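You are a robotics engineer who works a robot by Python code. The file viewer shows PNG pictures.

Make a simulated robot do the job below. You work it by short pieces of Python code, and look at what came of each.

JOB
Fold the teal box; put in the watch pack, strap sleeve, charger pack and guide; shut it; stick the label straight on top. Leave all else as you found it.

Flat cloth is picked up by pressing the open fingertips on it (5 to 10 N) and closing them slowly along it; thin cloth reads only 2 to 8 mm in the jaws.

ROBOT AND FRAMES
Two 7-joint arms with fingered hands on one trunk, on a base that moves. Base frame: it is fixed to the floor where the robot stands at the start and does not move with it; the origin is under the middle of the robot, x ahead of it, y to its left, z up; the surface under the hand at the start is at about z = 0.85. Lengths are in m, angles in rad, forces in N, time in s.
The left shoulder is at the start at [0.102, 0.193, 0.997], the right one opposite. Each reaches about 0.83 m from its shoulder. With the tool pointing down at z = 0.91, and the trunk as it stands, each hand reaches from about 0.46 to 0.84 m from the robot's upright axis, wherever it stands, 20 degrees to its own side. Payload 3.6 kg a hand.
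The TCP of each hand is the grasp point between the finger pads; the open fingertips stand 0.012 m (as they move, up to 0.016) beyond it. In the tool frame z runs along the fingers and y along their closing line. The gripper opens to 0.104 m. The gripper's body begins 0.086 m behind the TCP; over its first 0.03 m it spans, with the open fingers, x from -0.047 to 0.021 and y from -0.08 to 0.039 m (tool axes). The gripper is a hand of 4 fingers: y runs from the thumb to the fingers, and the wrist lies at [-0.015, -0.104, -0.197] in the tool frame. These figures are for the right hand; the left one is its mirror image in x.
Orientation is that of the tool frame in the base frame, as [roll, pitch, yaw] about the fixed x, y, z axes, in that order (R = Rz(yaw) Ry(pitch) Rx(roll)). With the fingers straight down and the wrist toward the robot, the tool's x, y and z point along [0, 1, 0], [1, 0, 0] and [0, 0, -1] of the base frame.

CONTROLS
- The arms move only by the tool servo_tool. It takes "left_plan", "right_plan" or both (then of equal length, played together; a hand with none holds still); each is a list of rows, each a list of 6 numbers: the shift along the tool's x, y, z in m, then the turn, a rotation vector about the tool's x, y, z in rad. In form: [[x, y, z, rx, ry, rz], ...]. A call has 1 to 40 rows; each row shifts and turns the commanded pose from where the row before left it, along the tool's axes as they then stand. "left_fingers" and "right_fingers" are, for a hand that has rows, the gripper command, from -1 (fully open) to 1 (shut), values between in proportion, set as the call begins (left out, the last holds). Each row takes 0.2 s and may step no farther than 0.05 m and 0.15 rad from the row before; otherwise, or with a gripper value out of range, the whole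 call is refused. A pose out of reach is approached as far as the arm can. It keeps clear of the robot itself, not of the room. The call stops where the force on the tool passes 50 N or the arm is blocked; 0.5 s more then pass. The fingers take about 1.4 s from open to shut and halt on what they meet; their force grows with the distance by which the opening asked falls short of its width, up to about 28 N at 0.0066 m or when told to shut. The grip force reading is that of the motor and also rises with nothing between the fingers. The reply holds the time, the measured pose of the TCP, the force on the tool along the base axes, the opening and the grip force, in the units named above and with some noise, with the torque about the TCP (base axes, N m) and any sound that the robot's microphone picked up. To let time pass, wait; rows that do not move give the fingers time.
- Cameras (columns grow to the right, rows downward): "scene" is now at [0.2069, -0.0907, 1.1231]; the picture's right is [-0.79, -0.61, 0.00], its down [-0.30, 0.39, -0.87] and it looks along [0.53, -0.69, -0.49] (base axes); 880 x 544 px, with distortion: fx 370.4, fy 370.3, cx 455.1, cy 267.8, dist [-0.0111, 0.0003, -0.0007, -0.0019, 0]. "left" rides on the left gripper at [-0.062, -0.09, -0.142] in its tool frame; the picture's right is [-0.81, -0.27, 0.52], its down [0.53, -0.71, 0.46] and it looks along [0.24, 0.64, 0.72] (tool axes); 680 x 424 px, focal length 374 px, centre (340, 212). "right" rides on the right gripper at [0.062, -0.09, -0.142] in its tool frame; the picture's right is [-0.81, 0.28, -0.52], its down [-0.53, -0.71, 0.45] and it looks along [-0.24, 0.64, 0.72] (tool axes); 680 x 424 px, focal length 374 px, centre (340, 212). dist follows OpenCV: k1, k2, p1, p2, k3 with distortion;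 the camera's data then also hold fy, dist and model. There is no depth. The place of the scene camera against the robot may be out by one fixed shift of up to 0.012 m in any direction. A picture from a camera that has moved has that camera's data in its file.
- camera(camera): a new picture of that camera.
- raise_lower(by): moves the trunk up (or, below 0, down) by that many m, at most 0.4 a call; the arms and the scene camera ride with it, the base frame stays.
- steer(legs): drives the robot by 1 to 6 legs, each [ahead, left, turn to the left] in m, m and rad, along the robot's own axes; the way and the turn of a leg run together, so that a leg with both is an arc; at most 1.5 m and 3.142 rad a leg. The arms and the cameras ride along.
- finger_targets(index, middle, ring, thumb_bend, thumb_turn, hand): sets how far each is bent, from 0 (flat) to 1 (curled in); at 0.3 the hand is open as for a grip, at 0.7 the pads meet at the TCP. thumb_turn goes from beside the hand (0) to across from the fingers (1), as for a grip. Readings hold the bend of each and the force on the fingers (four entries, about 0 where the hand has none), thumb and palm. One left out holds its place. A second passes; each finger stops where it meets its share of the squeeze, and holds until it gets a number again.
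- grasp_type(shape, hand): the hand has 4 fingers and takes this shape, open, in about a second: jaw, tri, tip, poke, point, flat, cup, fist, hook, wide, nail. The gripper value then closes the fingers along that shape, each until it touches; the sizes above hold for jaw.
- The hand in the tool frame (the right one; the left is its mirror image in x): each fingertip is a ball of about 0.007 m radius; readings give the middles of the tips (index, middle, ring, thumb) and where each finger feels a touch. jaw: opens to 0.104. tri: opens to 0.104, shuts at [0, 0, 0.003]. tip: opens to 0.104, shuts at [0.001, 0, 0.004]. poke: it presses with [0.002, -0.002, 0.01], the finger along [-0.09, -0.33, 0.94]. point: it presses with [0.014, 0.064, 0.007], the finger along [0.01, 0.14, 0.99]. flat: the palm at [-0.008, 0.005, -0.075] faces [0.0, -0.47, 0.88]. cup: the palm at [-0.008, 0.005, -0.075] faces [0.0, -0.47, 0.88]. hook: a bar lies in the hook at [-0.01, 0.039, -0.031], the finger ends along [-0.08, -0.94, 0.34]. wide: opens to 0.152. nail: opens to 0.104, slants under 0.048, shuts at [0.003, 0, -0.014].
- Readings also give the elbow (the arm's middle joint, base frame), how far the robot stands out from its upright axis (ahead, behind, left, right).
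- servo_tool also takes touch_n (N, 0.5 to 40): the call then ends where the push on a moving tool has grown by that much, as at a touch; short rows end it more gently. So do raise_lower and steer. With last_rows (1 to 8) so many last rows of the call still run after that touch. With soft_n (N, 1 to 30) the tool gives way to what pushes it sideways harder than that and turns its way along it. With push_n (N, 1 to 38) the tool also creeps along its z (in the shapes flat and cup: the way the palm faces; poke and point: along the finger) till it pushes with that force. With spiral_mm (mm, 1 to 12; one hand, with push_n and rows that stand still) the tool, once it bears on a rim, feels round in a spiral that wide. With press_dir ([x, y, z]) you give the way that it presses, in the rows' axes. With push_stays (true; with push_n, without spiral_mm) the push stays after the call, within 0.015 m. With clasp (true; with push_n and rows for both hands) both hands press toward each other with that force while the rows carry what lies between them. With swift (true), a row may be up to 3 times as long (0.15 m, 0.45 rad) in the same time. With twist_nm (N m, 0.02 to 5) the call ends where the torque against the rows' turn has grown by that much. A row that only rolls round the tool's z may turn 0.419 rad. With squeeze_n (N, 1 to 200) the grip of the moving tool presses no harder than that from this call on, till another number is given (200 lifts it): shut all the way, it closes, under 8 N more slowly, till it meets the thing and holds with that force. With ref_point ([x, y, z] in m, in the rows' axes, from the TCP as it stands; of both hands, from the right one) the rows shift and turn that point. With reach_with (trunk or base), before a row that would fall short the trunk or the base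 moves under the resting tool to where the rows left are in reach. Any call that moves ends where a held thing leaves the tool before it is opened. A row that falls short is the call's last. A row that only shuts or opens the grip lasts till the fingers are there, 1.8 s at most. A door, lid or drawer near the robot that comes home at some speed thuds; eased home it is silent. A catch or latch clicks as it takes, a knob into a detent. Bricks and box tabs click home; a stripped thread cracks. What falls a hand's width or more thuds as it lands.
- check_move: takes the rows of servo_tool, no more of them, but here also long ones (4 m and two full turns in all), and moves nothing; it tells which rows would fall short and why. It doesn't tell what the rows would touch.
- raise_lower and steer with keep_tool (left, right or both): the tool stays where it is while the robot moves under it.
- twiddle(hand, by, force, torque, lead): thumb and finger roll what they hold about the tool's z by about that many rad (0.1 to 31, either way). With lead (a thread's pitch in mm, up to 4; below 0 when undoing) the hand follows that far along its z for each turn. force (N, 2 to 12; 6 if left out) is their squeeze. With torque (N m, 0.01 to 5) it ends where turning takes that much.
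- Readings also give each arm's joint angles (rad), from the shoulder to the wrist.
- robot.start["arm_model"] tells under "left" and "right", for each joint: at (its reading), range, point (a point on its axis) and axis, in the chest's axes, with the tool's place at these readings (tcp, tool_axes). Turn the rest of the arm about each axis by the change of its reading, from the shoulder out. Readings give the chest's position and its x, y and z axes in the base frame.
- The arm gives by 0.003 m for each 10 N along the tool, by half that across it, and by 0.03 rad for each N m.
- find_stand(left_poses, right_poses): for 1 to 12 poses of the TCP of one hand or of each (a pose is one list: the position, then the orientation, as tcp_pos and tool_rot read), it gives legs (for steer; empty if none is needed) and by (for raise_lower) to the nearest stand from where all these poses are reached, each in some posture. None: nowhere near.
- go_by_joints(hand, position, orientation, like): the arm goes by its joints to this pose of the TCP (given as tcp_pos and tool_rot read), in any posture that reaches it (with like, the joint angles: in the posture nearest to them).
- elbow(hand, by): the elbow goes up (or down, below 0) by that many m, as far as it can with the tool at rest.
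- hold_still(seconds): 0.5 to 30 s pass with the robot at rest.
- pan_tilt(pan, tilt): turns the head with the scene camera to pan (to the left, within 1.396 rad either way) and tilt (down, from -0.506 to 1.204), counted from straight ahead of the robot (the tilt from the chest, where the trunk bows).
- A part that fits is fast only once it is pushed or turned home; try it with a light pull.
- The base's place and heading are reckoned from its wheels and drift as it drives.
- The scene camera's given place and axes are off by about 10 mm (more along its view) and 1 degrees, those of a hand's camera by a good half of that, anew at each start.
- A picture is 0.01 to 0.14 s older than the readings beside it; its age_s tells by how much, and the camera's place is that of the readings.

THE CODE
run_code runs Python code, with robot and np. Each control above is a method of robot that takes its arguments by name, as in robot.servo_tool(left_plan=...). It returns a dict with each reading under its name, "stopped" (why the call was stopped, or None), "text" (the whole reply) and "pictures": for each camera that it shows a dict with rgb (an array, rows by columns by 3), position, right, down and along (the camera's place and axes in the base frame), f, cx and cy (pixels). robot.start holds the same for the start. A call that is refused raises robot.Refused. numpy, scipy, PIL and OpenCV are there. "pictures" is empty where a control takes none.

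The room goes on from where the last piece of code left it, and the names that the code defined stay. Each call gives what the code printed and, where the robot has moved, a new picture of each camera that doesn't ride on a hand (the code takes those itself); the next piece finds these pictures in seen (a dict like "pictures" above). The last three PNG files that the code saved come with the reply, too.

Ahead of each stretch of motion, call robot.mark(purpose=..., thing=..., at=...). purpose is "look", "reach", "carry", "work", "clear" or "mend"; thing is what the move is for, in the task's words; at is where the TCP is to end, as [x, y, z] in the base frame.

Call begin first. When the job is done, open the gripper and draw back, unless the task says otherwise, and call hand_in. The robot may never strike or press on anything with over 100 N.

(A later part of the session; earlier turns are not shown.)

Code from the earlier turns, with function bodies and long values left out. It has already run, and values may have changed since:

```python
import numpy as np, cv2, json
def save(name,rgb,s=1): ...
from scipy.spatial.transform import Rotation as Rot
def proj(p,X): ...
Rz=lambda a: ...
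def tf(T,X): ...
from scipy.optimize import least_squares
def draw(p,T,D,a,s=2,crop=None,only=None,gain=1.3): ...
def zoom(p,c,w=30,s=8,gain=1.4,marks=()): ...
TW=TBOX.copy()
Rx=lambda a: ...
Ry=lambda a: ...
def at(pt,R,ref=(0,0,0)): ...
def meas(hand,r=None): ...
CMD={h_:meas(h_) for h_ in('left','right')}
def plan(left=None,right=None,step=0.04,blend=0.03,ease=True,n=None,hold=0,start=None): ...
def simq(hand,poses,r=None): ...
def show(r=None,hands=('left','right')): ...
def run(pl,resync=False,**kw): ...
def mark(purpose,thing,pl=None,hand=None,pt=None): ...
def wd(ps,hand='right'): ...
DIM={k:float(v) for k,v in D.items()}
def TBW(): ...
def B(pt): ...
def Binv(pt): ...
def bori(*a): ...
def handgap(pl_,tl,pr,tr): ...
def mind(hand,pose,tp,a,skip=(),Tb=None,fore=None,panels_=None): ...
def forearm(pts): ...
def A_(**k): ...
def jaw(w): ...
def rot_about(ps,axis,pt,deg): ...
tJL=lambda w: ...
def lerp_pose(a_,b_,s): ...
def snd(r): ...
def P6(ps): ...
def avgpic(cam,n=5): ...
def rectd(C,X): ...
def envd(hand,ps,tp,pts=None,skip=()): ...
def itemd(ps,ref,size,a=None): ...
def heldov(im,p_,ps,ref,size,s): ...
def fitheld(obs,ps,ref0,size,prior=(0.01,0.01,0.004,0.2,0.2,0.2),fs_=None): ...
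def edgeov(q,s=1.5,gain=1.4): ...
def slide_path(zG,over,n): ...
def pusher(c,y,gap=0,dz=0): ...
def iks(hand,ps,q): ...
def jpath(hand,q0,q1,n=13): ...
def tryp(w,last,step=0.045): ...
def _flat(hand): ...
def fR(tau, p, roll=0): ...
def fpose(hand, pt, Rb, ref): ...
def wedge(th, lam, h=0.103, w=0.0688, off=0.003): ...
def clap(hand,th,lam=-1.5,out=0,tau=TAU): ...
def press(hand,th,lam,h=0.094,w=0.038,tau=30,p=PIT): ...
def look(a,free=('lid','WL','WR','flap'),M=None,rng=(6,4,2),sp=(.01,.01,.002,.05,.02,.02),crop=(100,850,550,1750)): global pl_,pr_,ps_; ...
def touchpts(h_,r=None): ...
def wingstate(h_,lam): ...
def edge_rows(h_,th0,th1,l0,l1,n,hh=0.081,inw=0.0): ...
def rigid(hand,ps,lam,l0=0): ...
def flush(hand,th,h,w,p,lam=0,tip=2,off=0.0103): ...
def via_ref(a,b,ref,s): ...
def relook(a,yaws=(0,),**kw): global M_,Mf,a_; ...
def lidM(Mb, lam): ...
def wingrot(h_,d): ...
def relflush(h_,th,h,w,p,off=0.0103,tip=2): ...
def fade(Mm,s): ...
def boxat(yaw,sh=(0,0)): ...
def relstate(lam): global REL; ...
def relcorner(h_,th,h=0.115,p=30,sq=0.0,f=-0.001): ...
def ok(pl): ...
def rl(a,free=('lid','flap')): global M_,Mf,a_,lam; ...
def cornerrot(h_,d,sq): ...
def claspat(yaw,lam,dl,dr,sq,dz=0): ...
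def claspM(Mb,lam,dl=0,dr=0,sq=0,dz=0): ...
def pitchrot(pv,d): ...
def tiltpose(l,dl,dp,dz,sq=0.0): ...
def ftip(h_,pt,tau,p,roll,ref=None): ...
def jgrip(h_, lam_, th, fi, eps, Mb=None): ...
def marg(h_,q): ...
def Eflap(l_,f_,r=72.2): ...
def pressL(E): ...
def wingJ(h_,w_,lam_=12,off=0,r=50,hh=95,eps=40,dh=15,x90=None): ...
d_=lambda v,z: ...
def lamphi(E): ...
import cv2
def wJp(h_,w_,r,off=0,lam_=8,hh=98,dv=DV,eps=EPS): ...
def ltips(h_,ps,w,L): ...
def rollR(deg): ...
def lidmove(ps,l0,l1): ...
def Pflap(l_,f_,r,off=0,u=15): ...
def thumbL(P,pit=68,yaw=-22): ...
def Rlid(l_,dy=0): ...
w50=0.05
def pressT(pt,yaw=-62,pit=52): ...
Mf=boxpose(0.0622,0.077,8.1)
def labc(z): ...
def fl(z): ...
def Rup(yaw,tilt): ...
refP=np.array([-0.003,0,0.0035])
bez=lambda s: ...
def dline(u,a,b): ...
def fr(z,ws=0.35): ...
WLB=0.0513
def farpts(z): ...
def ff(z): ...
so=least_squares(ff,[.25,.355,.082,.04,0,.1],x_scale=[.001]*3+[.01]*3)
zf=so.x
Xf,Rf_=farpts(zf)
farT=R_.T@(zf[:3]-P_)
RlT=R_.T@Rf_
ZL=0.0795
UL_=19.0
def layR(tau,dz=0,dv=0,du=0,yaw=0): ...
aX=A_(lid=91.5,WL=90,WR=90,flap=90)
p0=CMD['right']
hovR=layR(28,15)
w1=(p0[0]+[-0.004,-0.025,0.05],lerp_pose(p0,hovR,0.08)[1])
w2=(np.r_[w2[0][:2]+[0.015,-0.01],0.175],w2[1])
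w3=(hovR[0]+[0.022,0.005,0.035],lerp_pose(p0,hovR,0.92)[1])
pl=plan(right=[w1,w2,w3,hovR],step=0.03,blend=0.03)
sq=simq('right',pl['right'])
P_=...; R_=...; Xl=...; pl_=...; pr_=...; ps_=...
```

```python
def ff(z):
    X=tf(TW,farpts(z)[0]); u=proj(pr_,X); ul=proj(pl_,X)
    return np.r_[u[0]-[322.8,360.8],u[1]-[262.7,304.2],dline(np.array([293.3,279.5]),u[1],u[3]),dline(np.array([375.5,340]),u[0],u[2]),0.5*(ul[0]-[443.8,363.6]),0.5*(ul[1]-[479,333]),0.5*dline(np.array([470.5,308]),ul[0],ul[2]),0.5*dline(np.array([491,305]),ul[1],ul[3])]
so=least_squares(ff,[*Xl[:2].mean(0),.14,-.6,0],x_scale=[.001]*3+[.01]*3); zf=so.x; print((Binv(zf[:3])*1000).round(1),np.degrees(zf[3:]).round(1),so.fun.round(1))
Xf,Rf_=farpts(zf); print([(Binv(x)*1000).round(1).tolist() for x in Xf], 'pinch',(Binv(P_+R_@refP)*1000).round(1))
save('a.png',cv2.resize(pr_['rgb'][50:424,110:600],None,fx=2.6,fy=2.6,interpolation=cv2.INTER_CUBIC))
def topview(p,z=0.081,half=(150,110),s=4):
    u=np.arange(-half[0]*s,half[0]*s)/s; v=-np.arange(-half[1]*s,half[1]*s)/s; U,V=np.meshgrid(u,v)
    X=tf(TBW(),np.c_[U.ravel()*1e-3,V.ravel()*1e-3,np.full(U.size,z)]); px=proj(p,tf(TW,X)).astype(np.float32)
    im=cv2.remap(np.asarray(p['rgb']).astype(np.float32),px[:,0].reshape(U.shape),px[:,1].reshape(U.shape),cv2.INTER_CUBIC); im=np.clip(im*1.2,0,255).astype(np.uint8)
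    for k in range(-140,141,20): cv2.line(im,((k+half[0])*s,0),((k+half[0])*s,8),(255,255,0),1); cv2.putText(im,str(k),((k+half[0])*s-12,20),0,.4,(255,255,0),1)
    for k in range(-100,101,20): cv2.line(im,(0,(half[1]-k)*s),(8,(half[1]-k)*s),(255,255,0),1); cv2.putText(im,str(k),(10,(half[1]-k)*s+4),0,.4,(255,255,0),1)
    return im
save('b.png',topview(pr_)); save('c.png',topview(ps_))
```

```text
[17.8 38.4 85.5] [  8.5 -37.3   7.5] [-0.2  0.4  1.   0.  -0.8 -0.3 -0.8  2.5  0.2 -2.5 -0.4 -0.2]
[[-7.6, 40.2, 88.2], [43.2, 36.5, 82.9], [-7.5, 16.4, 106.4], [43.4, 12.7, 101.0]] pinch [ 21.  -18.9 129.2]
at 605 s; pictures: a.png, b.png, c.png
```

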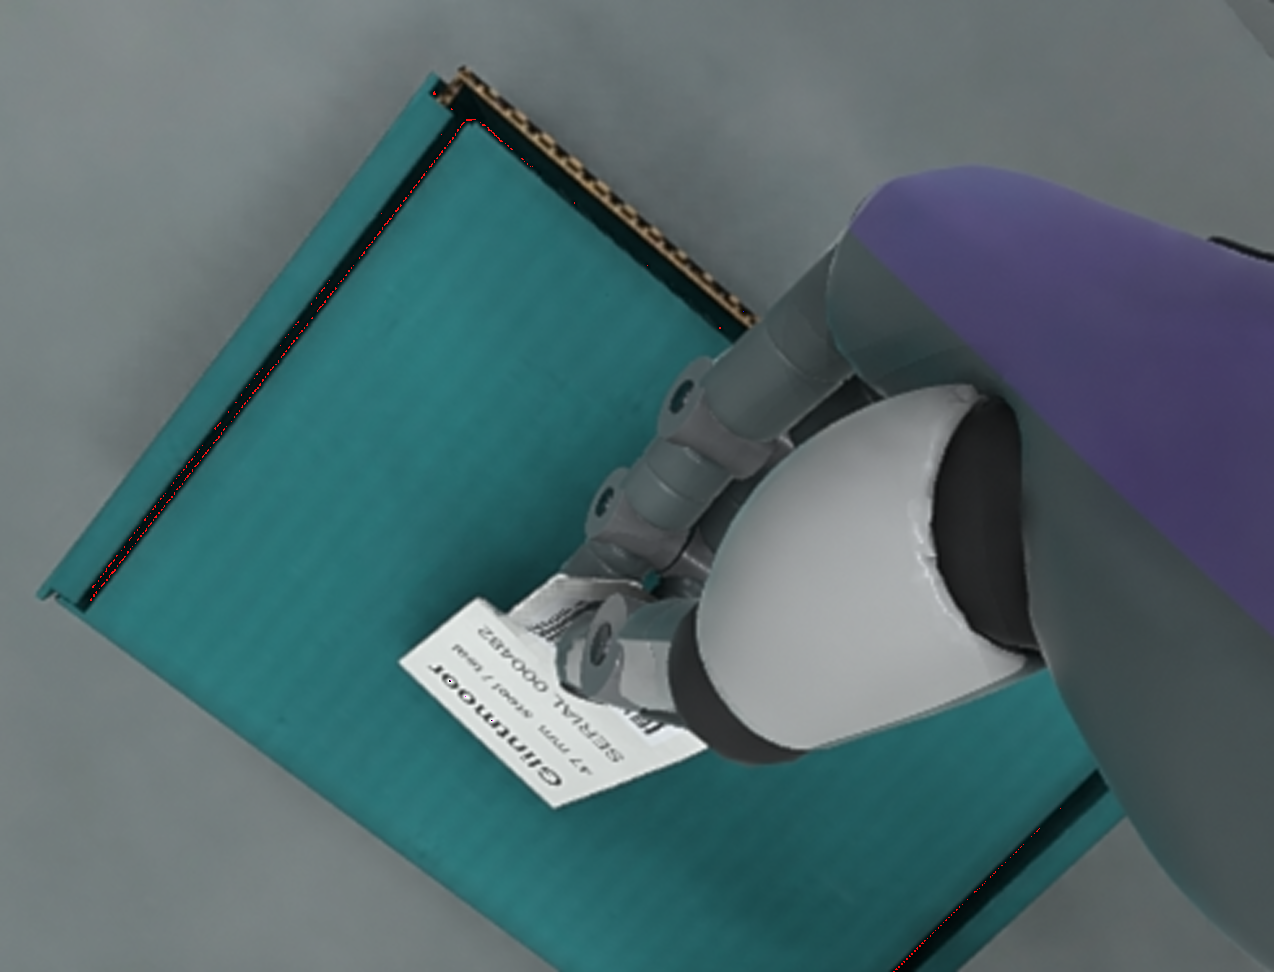

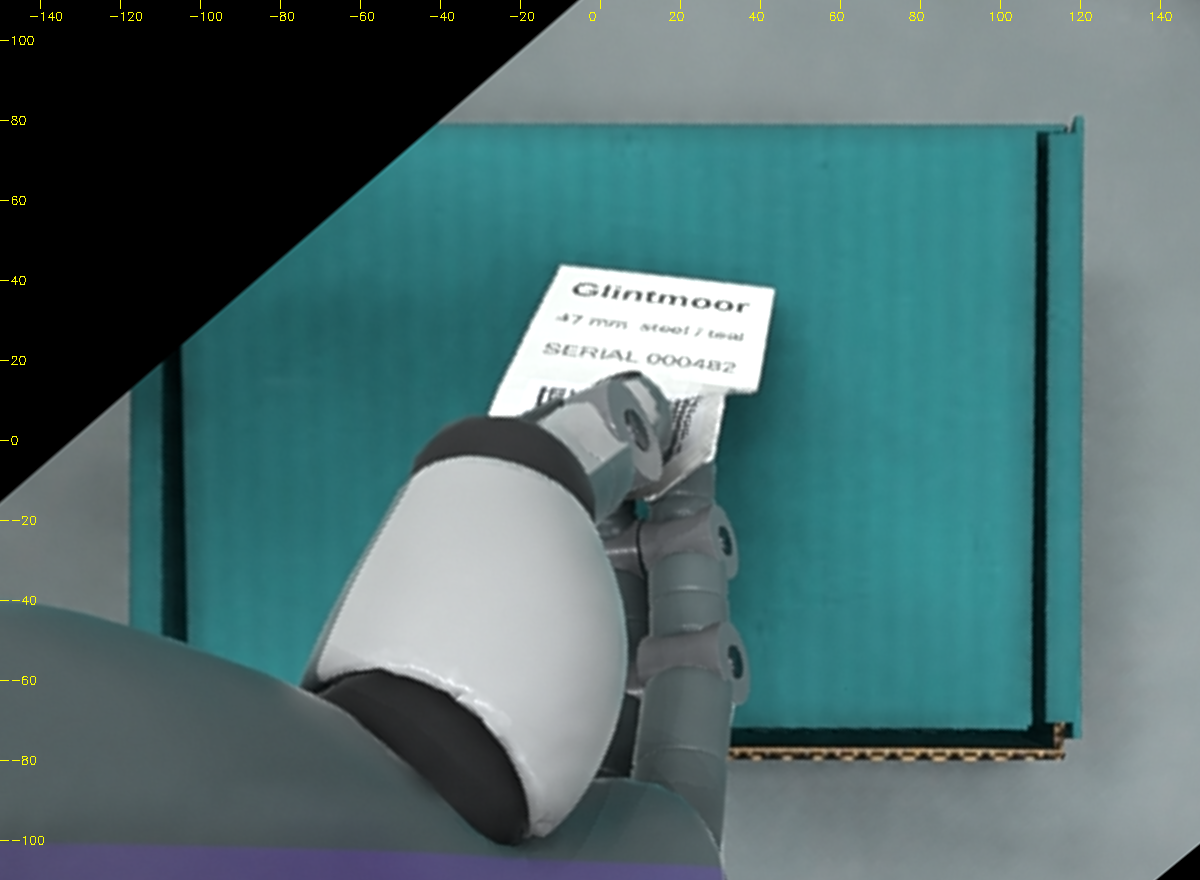

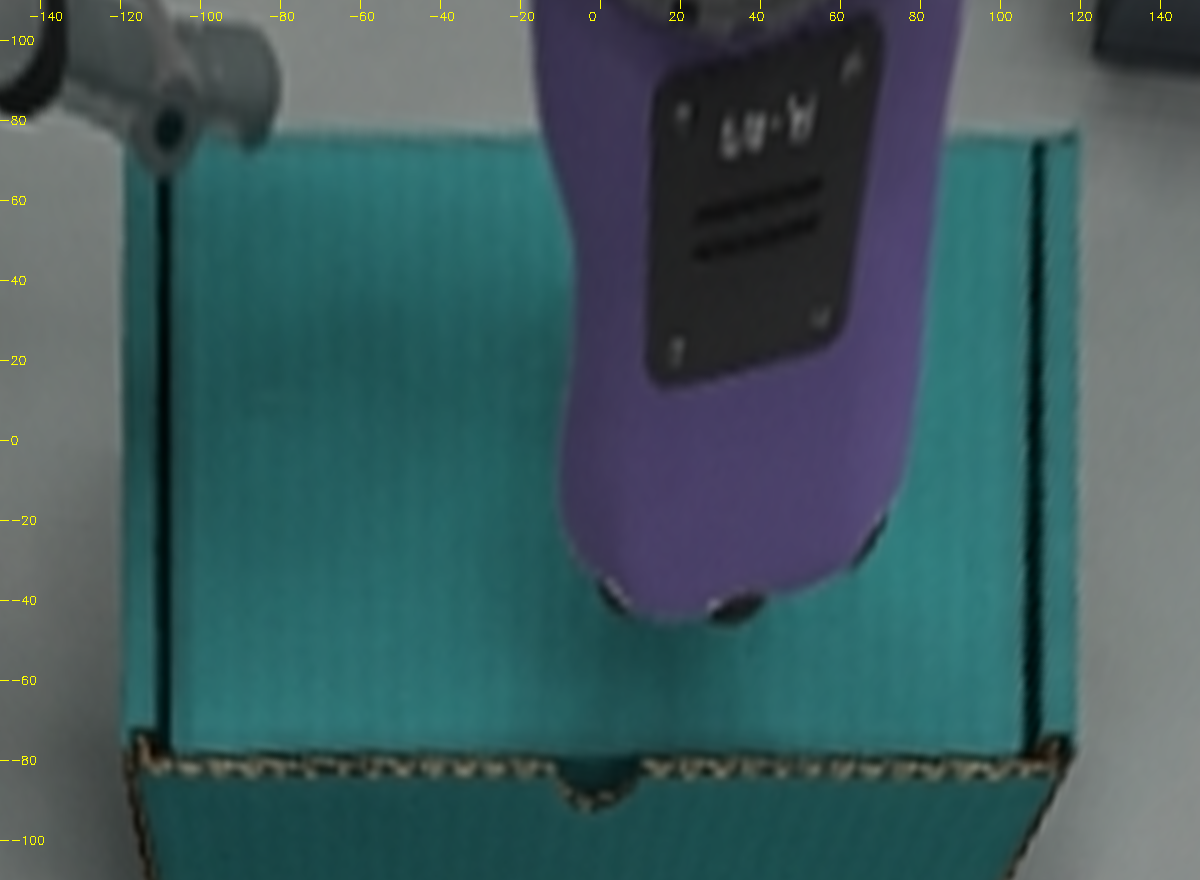

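```python
CMD['right']=meas('right'); p0=CMD['right']; Rb=TBW()[:3,:3]
farT2=p0[1].T@(zf[:3]-p0[0])
Rn=Rb@Rz(np.radians(3.2))@Ry(np.radians(-3))@Rb.T@p0[1]
a1=at(B(np.array([0.0203,0.043,0.0855])),Rn,farT2); a2=at(B(np.array([0.0203,0.0435,0.0785])),Rn,farT2)
print([(Binv(a2[0]+Rn@p0[1].T@(x-p0[0]))*1000).round(1).tolist() for x in Xf],mind('right',a2,jaw(0),aX))
pl={'right':[lerp_pose(p0,a1,0.5),a1,lerp_pose(a1,a2,0.6),a2]}
if ok(pl):
    mark('carry','the label',pl,'right')
    r=run(pl); show(r,('right',)); snd(r)
    pr_=avgpic('right',5); pl_=avgpic('left',5)
    save('a.png',topview(pr_)); save('b.png',np.hstack([zoom(pr_,(310,320),w=80,s=5,gain=1.0),zoom(pl_,(470,335),w=80,s=5,gain=1.3)]))
```

```text
[[-5.3, 43.9, 79.8], [45.9, 43.1, 77.2], [-4.8, 20.0, 98.0], [46.5, 19.2, 95.3]] (np.float64(22.9), 'ring:lid')
every row is in reach
t 606.6 stopped: None {'right_touch': [[0.0032, 0.0026, 0.0028], [-0.0089, -0.0013, 0.003], None, [-0.001, 0.0007, 0.0028]], "right joints allow a turn about the tool's z of": [2.443, -2.269]}
  right tcp [ 91.4  64.8 125.3] cmd err [-0.1 -0.2  0.3] ypr [-163.9  -51.7   11.6] F [-0.  -0.5 -0.7] gap 0.0 ff [3.8, 2.0, 0.0, 0.0, 4.7, 0.0] bend [0.7, 0.71, 0.71, 0.7, 1.0]
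     tips [[99.2, 66.0, 119.0], [81.9, 63.6, 118.0], [64.5, 56.4, 119.1], [89.5, 69.8, 126.8]] elbow [ 300. -164.  427.] q [ 2.24  0.28 -2.06  1.54 -1.65  1.19  1.02]
at 607 s; pictures: scene, a.png, b.png
```

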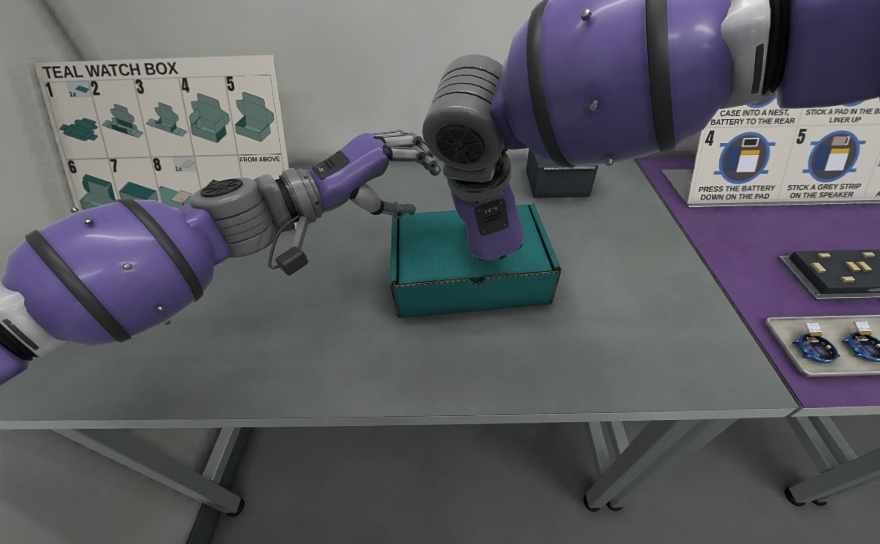

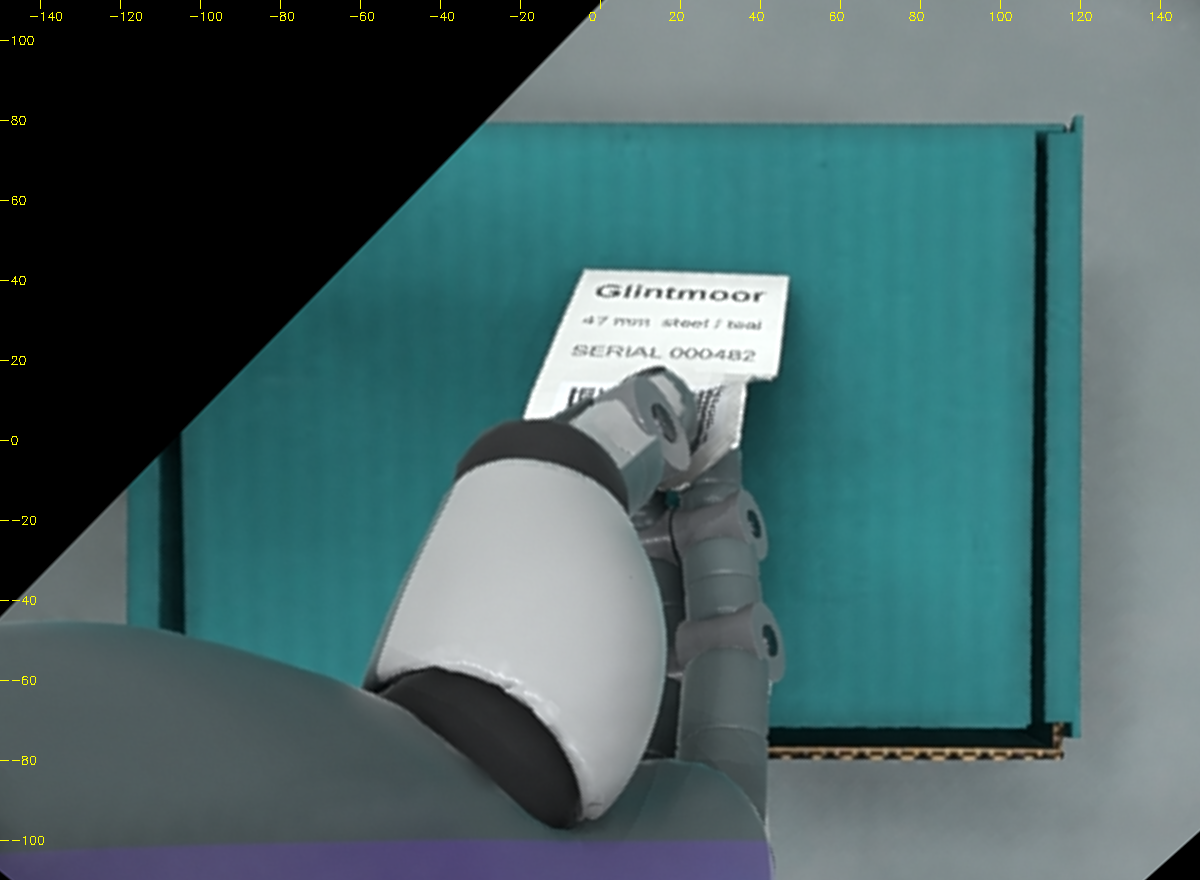

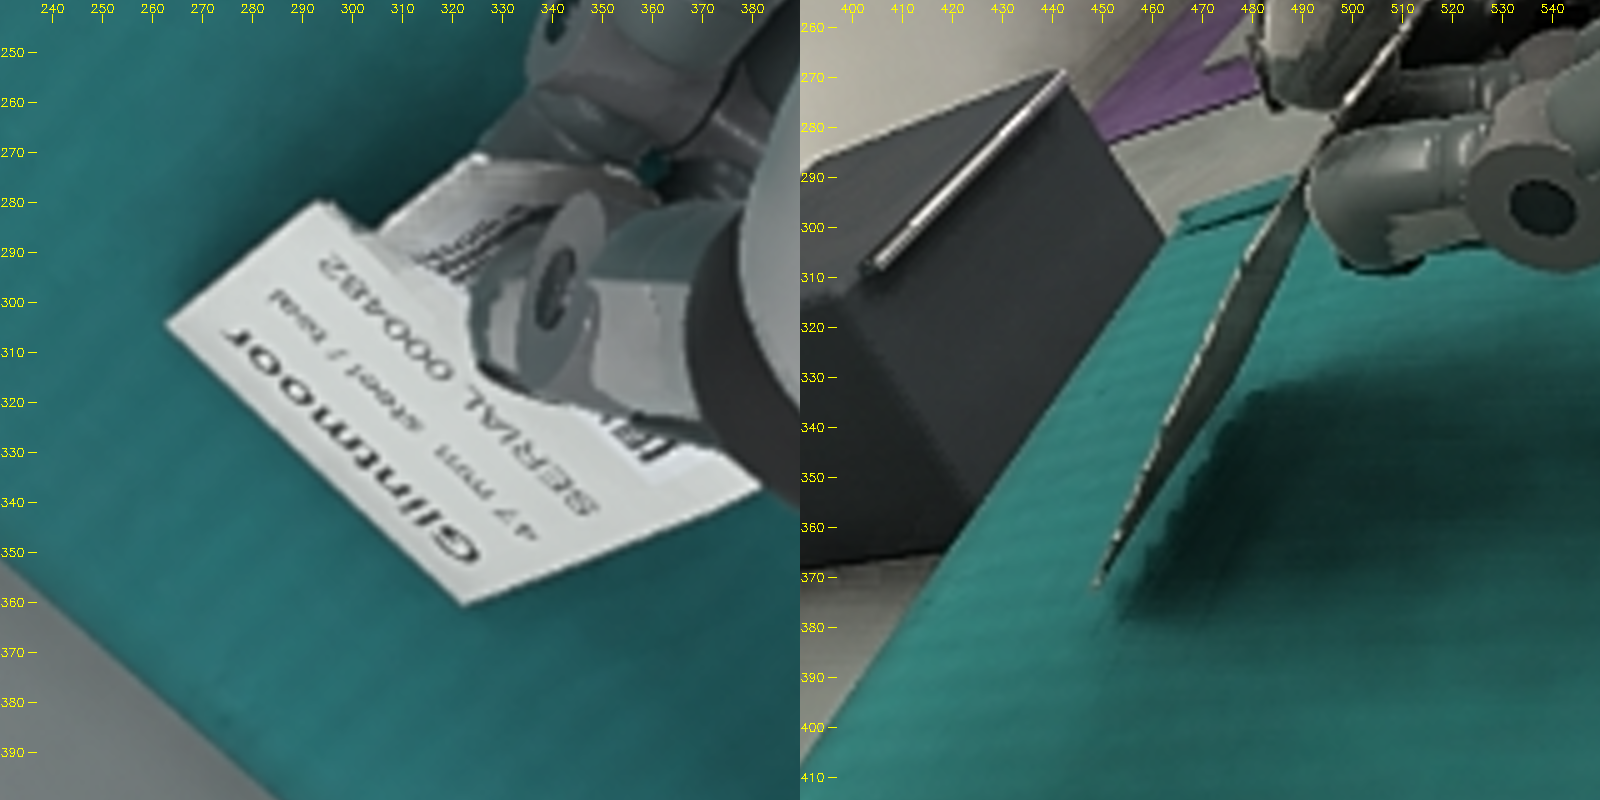

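```python
p0=CMD['right']; Rb=TBW()[:3,:3]
fm=p0[0]+p0[1]@farT2
q1=rot_about(p0,[0,0,1],fm,1.3); q1=(q1[0]+Rb@np.array([0,0.001,-0.002]),q1[1])
dq=lambda v,z:(q1[0]+Rb@np.array([0,v,z])*1e-3,q1[1])
prs=[lerp_pose(p0,q1,.5),q1,dq(-0.5,-2.5),dq(-2.5,-5.5),dq(-4.5,-8.5),dq(-6,-11.5),dq(-6.8,-13)]
print(mind('right',prs[-1],jaw(0),aX),mind('right',prs[-1],jaw(.008),aX),(Binv(prs[-1][0]+prs[-1][1]@refP)*1000).round(1))
th0=tJL(0)[3]
def dabL(pt,yaw=-75,pit=14,roll=0): return at(B(np.array(pt,float)*1e-3),bori(yaw,pit,roll),th0)
for yaw,pit,roll in((-75,14,0),(-75,14,-12),(-75,14,12),(-85,20,-10),(-60,20,-10),(-90,8,-8)):
    ps=dabL((17,35,87.5),yaw,pit,roll); s_=simq('left',[lerp_pose(meas('left'),ps,s) for s in(.3,.6,1)])[-1]
    print(yaw,pit,roll,wd([ps],'left'),s_[0].round(2),round(s_[1]*1000),handgap(ps,tJL(0),prs[-1],jaw(0)),[(Binv(ps[0]+ps[1]@t)*1000).round().tolist() for t in tJL(0)])
```

```text
(np.float64(8.0), 'ring:lid') (np.float64(5.6), 'ring:lid') [ 25.7 -19.3 107.3]
-75 14 0 [0.573] [ 1.97  0.19 -2.02  0.83 -0.39  0.64  1.94] 0 (32, 'index_tip', 'thumb_tip') [[33.0, 33.0, 90.0], [28.0, 49.0, 90.0], [24.0, 65.0, 94.0], [17.0, 35.0, 87.0]]
-75 14 -12 [0.604] [ 1.83 -0.05 -1.93  0.19 -0.32  1.1   1.92] 1 (37, 'index_tip', 'thumb_tip') [[33.0, 34.0, 91.0], [28.0, 50.0, 88.0], [24.0, 66.0, 89.0], [17.0, 35.0, 87.0]]
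-75 14 12 [0.543] [ 2.07  0.24 -2.14  1.1  -0.43  0.34  1.92] 0 (26, 'index', 'thumb_tip') [[33.0, 33.0, 89.0], [29.0, 49.0, 92.0], [25.0, 63.0, 100.0], [17.0, 35.0, 87.0]]
-85 20 -10 [0.62] [ 1.81  0.06 -1.75  0.37 -0.39  1.12  1.77] 16 (33, 'index_tip', 'thumb_tip') [[32.0, 31.0, 93.0], [30.0, 48.0, 90.0], [29.0, 64.0, 91.0], [17.0, 35.0, 87.0]]
-60 20 -10 [0.553] [ 1.98  0.29 -2.06  1.02 -0.22  0.38  2.08] 0 (32, 'camera', 'flange') [[32.0, 38.0, 93.0], [24.0, 52.0, 90.0], [15.0, 66.0, 91.0], [17.0, 35.0, 87.0]]
-90 8 -8 [0.636] [ 1.88 -0.01 -1.88  0.34 -0.47  1.2   1.82] 31 (31, 'index_tip', 'thumb_tip') [[32.0, 29.0, 89.0], [32.0, 46.0, 87.0], [32.0, 62.0, 89.0], [17.0, 35.0, 87.0]]
at 607 s; pictures: none, as the robot has not moved
```

```python
CMD['left']=meas('left'); hL=dabL((13,37,108),-68,12,0)
m_=lerp_pose(CMD['left'],hL,0.6); m_=(m_[0]+[0,0.012,0.012],m_[1])
pa=plan(left=[m_,hL],step=0.03)['left']; n=len(pa); print(n)
pr=prs+[prs[-1]]*(n-len(prs)) if n>=len(prs) else prs; pa=pa+[pa[-1]]*(len(pr)-n)
pl={'left':pa,'right':pr}
print([(handgap(a,tJL(max(0,w50-0.015*i)),b,jaw(0))[0],mind('left',a,tJL(max(0,w50-0.015*i)),aX)[0]) for i,(a,b) in enumerate(zip(pa,pr))])
if ok(pl):
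    mark('carry','the label',pl,'right')
    r=run(pl,left_fingers=0.96); show(r); snd(r)
    pr_=avgpic('right',5); pl_=avgpic('left',5)
    save('a.png',topview(pr_)); save('b.png',np.hstack([pr_['rgb'],pl_['rgb']])); save('c.png',topview(pl_))
```

```text
10
[(69, np.float64(48.1)), (63, np.float64(51.6)), (57, np.float64(53.6)), (54, np.float64(54.7)), (53, np.float64(52.2)), (51, np.float64(46.7)), (45, np.float64(37.1)), (39, np.float64(27.1)), (29, np.float64(20.2)), (24, np.float64(17.2))]
every row is in reach
t 609.0 stopped: None {'right_touch': [[0.0037, 0.0026, 0.003], [-0.0083, -0.0001, 0.003], None, [-0.0012, 0.0008, 0.0028]], "left joints allow a turn about the tool's z of": [0.349, -0.175], "right joints allow a turn about the tool's z of": [3.142, -2.269]}
  left tcp [ 76.2 118.9 114. ] cmd err [ 0.1 -0.1  1.4] ypr [-59.6  12.   -0.1] F [-0.5 -0.4 -0.1] gap 0.0011 ff [0.1, 0.1, 0.1, 0.1, 0.1, 0.0] bend [0.69, 0.7, 0.69, 0.69, 1.0]
     tips [[87.1, 118.2, 111.7], [78.7, 132.6, 111.4], [70.3, 147.7, 114.5], [69.1, 114.2, 108.9]] elbow [-187. -178.  387.] q [ 2.11  0.2  -2.18  0.98 -0.35  0.49  2.13]
  right tcp [ 92.7  59.5 109.6] cmd err [-0.9 -0.1 -0.4] ypr [-162.4  -51.7   11.6] F [ 0.7  1.1 -0.2] gap 0.0 ff [3.5, 1.8, 0.0, 0.0, 4.2, 0.0] bend [0.7, 0.71, 0.71, 0.7, 1.0]
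     tips [[99.9, 60.5, 102.6], [83.2, 58.1, 102.3], [66.0, 50.5, 103.4], [92.0, 64.8, 111.6]] elbow [ 304. -159.  420.] q [ 2.22  0.3  -2.08  1.57 -1.68  1.17  1.03]
at 609 s; pictures: scene, a.png, b.png, c.png
```

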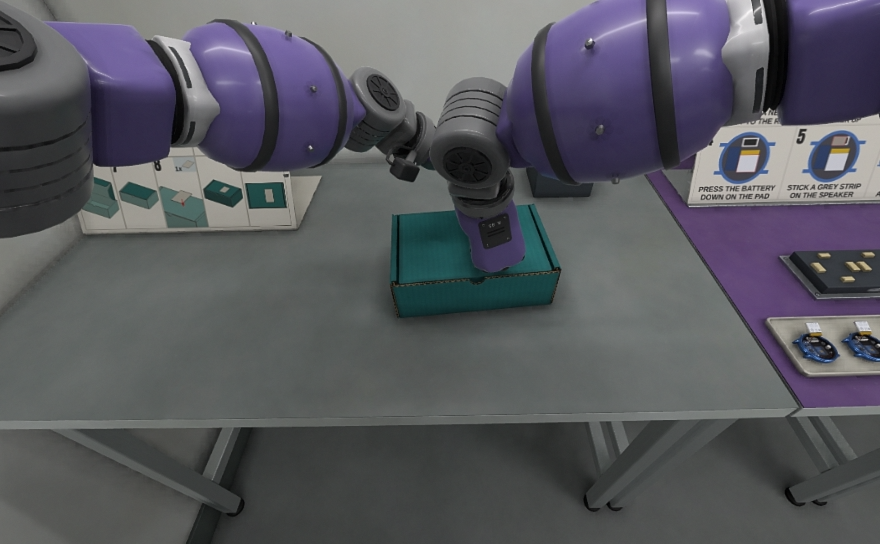

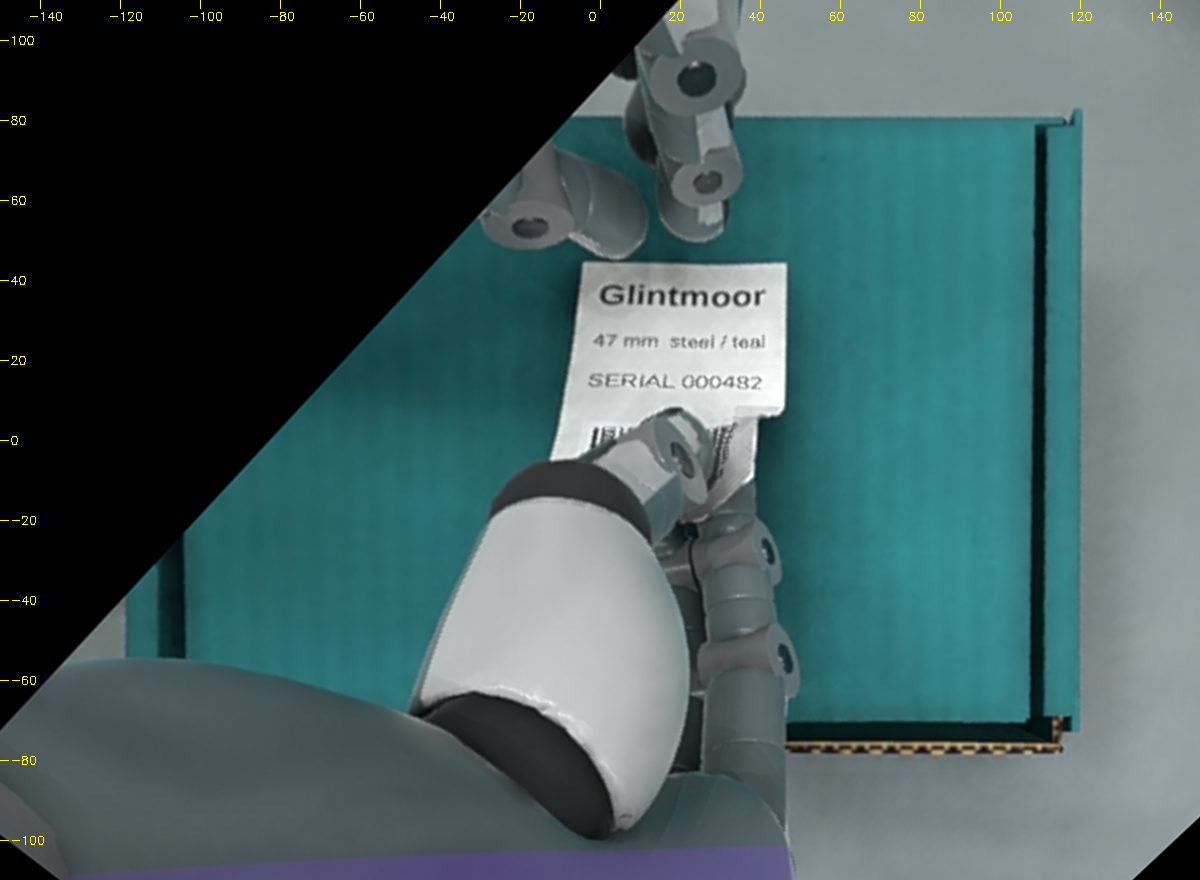

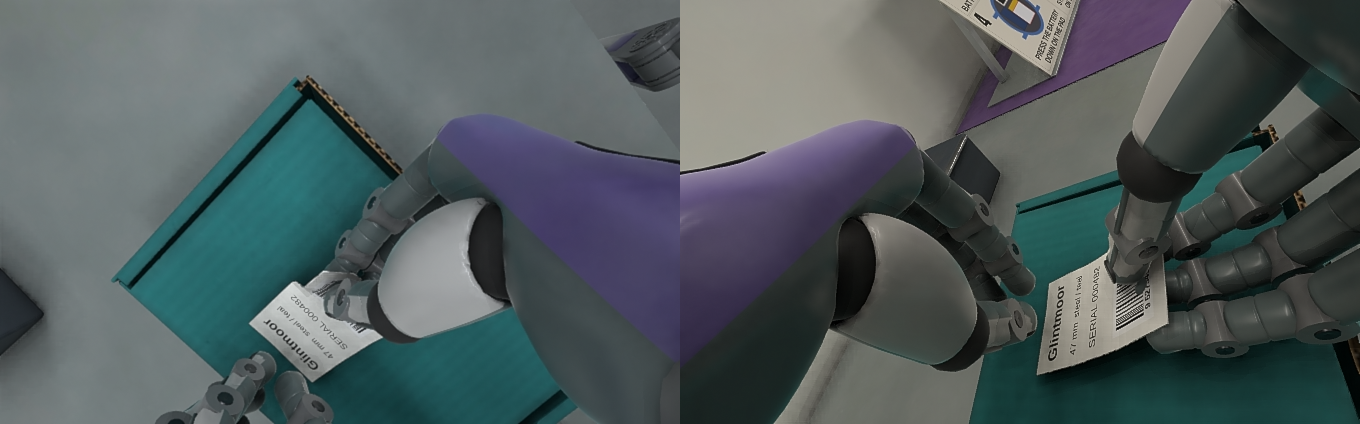

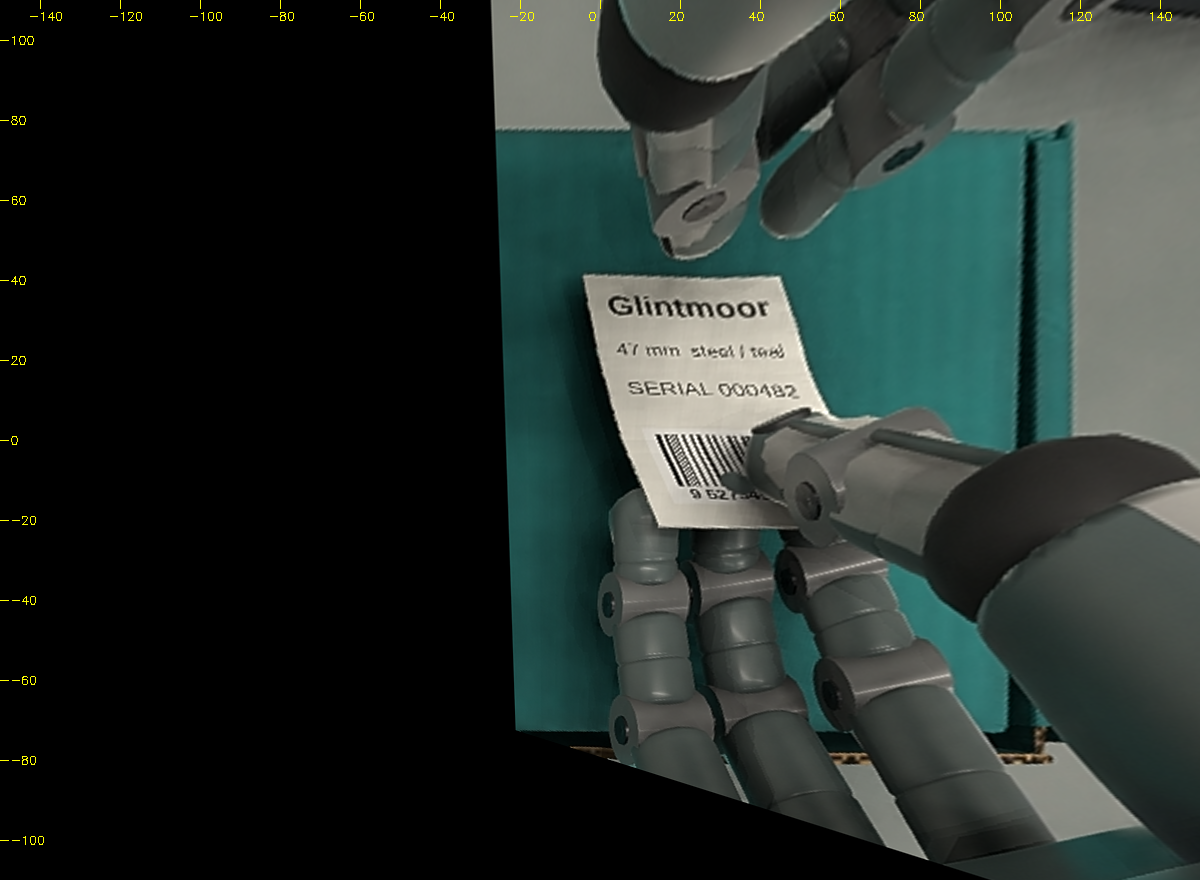

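```python
CMD['left']=meas('left'); p0=CMD['right']
zs=[101,95,91,88,85,82,79]
pl={'left':[dabL((13,33.5 if z<100 else 35,z),-68,10,0) for z in zs],'right':[(p0[0]+Rb@np.array([0,min(1.2,0.4*i),0])*1e-3,p0[1]) for i in range(len(zs))]}
print(handgap(pl['left'][3],tJL(0),pl['right'][3],jaw(0)))
if ok(pl):
    mark('work','the label',pt=pl['left'][3][0])
    r=run(pl,touch_n=6); show(r); snd(r)
    print([None if t is None else (Binv(t)*1000).round(1) for t in touchpts('left')])
    pr_=avgpic('right',4); pl_=avgpic('left',4)
    save('a.png',np.hstack([topview(pr_,half=(80,100)),topview(pl_,half=(80,100))])); save('b.png',np.hstack([pr_['rgb'],pl_['rgb']]))
```

```text
(20, 'camera', 'flange')
every row is in reach
t 610.9 stopped: stopped in row 6 (left hand): the force on the tool changed by as much as was asked; the commanded pose now lies on the row's line, as far along as the tool got {'left_touch': [None, None, None, [-0.0046, -0.0119, 0.0122]], 'right_touch': [[0.0038, 0.0024, 0.0032], [-0.0099, -0.0012, 0.0041], None, [-0.0001, 0.001, 0.0036]], "left joints allow a turn about the tool's z of": [0.349, -0.349], "right joints allow a turn about the tool's z of": [3.142, -2.269], 'stopped in row 6 (left hand)': "the force on the tool changed by as much as was asked; the commanded pose now lies on the row's line, as far along as the tool got"}
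  left tcp [ 75.4 115.6  94.4] cmd err [0. 0. 0.] ypr [-60.1  10.1   0.3] F [-0.6  0.   0.6] gap 0.0021 ff [0.0, 0.0, 0.0, 0.0, 0.8, 0.0] bend [0.69, 0.7, 0.69, 0.69, 1.0]
     tips [[86.1, 114.8, 91.8], [77.9, 129.3, 91.6], [69.7, 144.4, 94.8], [68.1, 110.9, 89.6]] elbow [-179. -178.  371.] q [ 2.06  0.18 -2.15  0.94 -0.45  0.51  2.18]
  right tcp [ 92.6  59.7 109.5] cmd err [0. 0. 0.] ypr [-162.3  -51.7   11.6] F [-0.6 -0.3 -0.9] gap 0.0 ff [2.8, 2.1, 0.1, 0.0, 5.2, 0.0] bend [0.7, 0.71, 0.71, 0.7, 1.0]
     tips [[100.6, 61.6, 103.6], [83.2, 58.2, 102.2], [66.0, 50.6, 103.3], [91.9, 64.9, 111.5]] elbow [ 304. -159.  420.] q [ 2.21  0.3  -2.08  1.56 -1.69  1.16  1.03]
[None, None, None, array([11.3, 28.6, 80.3])]
at 611 s; pictures: scene, a.png, b.png
```

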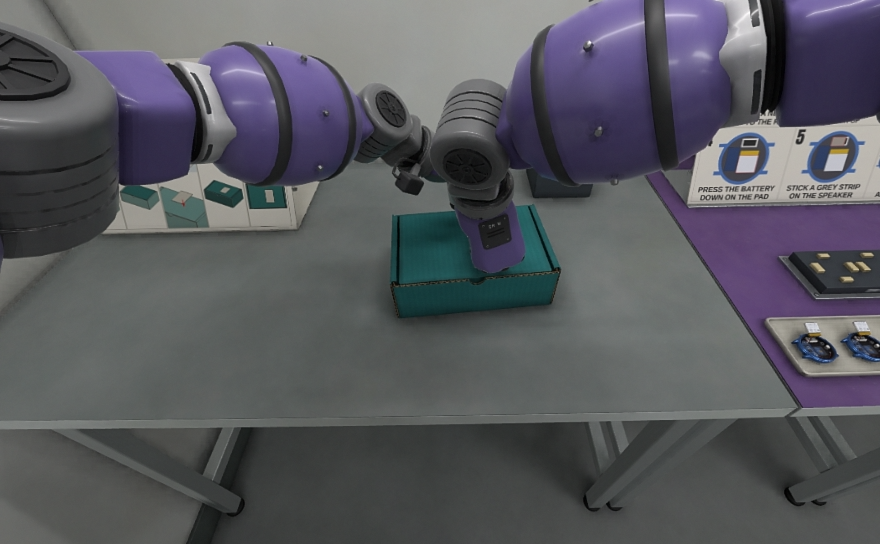

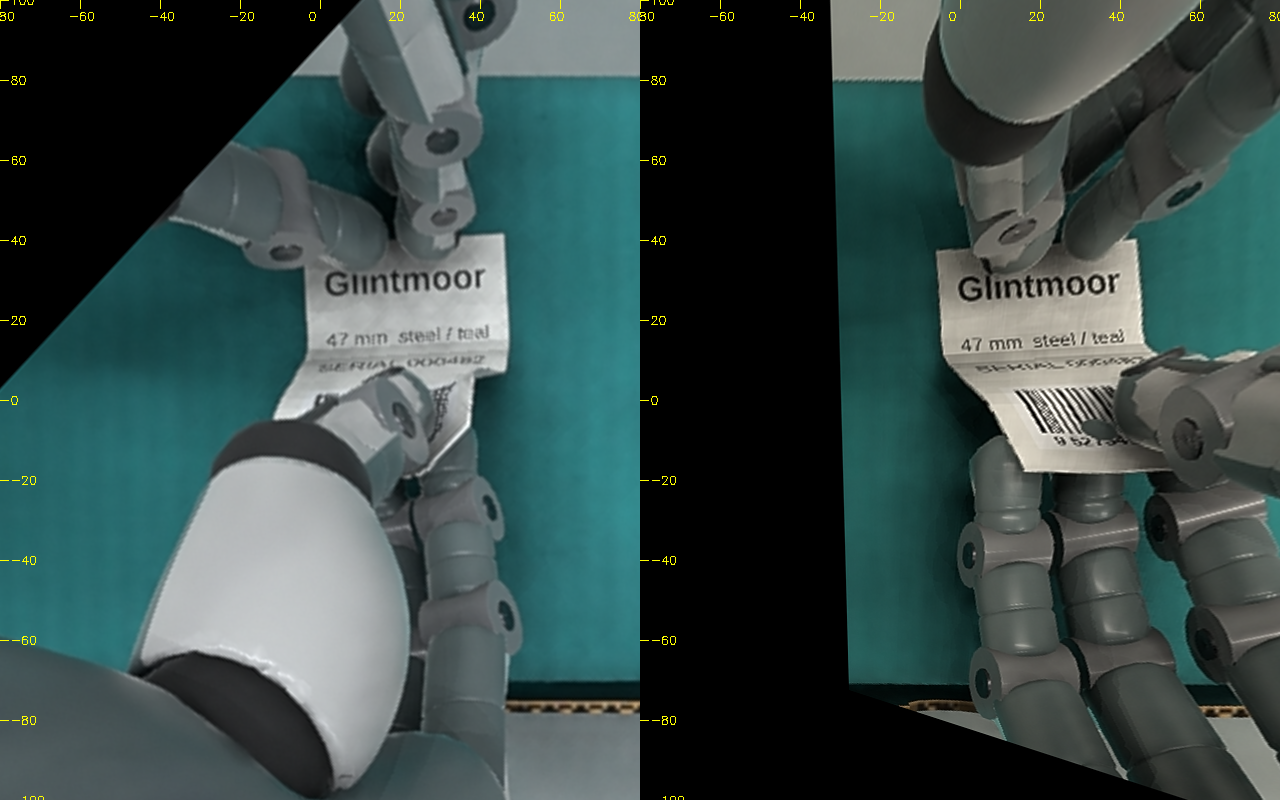

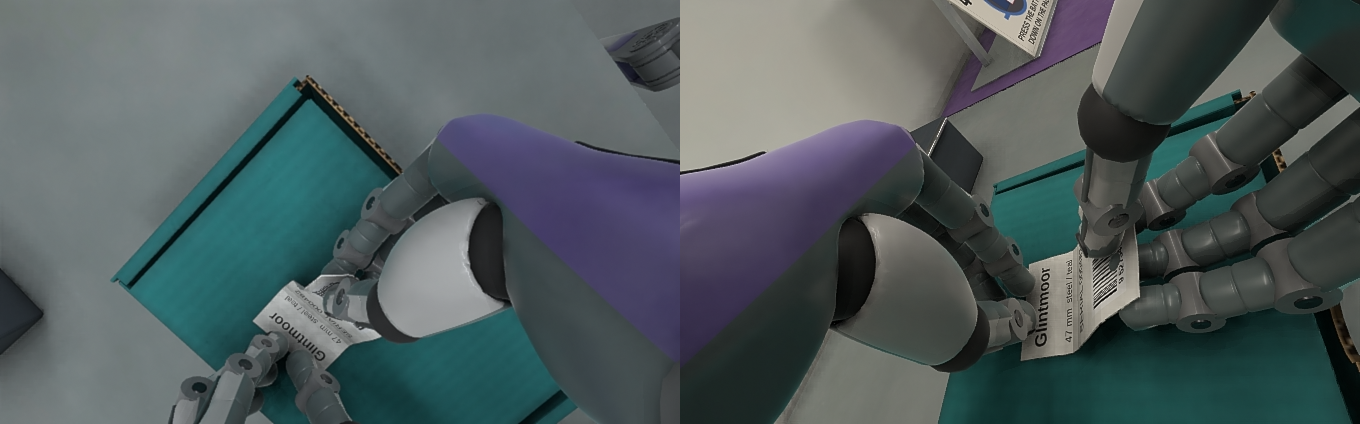

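```python
p0=CMD['right']; pL=CMD['left']; Rb=TBW()[:3,:3]
dq=lambda v,z,u=0:(p0[0]+Rb@np.array([u,v,z])*1e-3,p0[1])
pr=[dq(0,0.5),dq(-1,1),dq(-6,2),dq(-15,3.5),dq(-27,5),dq(-40,8),dq(-50,14),dq(-56,22,3)]
dL=(pL[0]+[0,0,-0.003],pL[1]); pl={'left':[dL]*len(pr),'right':pr}
print([mind('right',ps,jaw(.009),aX) for ps in pr])
if ok(pl):
    mark('clear','the label',pl,'right')
    r=run(pl,right_fingers=1-2*0.009/0.104); show(r); snd(r)
    pr_=avgpic('right',4); pl_=avgpic('left',4)
    save('a.png',np.hstack([topview(pr_,half=(80,100)),topview(pl_,half=(80,100))])); save('b.png',np.hstack([pr_['rgb'],pl_['rgb']]))
```

```text
[(np.float64(5.4), 'ring_tip:lid'), (np.float64(5.9), 'ring_tip:lid'), (np.float64(7.0), 'ring_tip:lid'), (np.float64(8.6), 'ring_tip:lid'), (np.float64(10.3), 'ring_tip:lid'), (np.float64(13.6), 'ring_tip:lid'), (np.float64(20.2), 'ring_tip:F'), (np.float64(28.6), 'ring_tip:F')]
every row is in reach
t 613.0 stopped: None {'left_touch': [None, None, None, [-0.0037, -0.0118, 0.0124]], 'right_touch': [[0.0092, 0.0083, 0.0044], None, None, None], "left joints allow a turn about the tool's z of": [0.349, -0.349], "right joints allow a turn about the tool's z of": [2.967, -2.269]}
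  left tcp [ 76.8 115.8  93.7] cmd err [1.4 0.2 2.3] ypr [-60.2  10.1   0.5] F [ 0.6 -0.5  4.1] gap 0.0012 ff [0.0, 0.0, 0.0, 0.0, 4.9, 0.0] bend [0.69, 0.7, 0.69, 0.69, 1.0]
     tips [[87.5, 115.0, 91.1], [79.2, 129.5, 90.9], [71.1, 144.6, 94.2], [70.1, 112.2, 89.5]] elbow [-178. -182.  368.] q [ 2.05  0.18 -2.14  0.93 -0.45  0.51  2.17]
  right tcp [103.8   4.6 131.7] cmd err [ 0.4 -0.1  0.2] ypr [-162.4  -51.9   11.5] F [0.5 0.7 0.4] gap 0.0101 ff [0.8, 0.0, 0.0, 0.0, 0.1, 0.0] bend [0.65, 0.66, 0.66, 0.66, 1.0]
     tips [[113.7, 1.2, 120.4], [97.1, -1.8, 118.4], [81.3, -10.6, 116.9], [99.3, 13.4, 139.1]] elbow [ 337. -172.  444.] q [ 2.3   0.39 -2.07  1.84 -1.72  1.22  1.19]
at 613 s; pictures: scene, a.png, b.png
```

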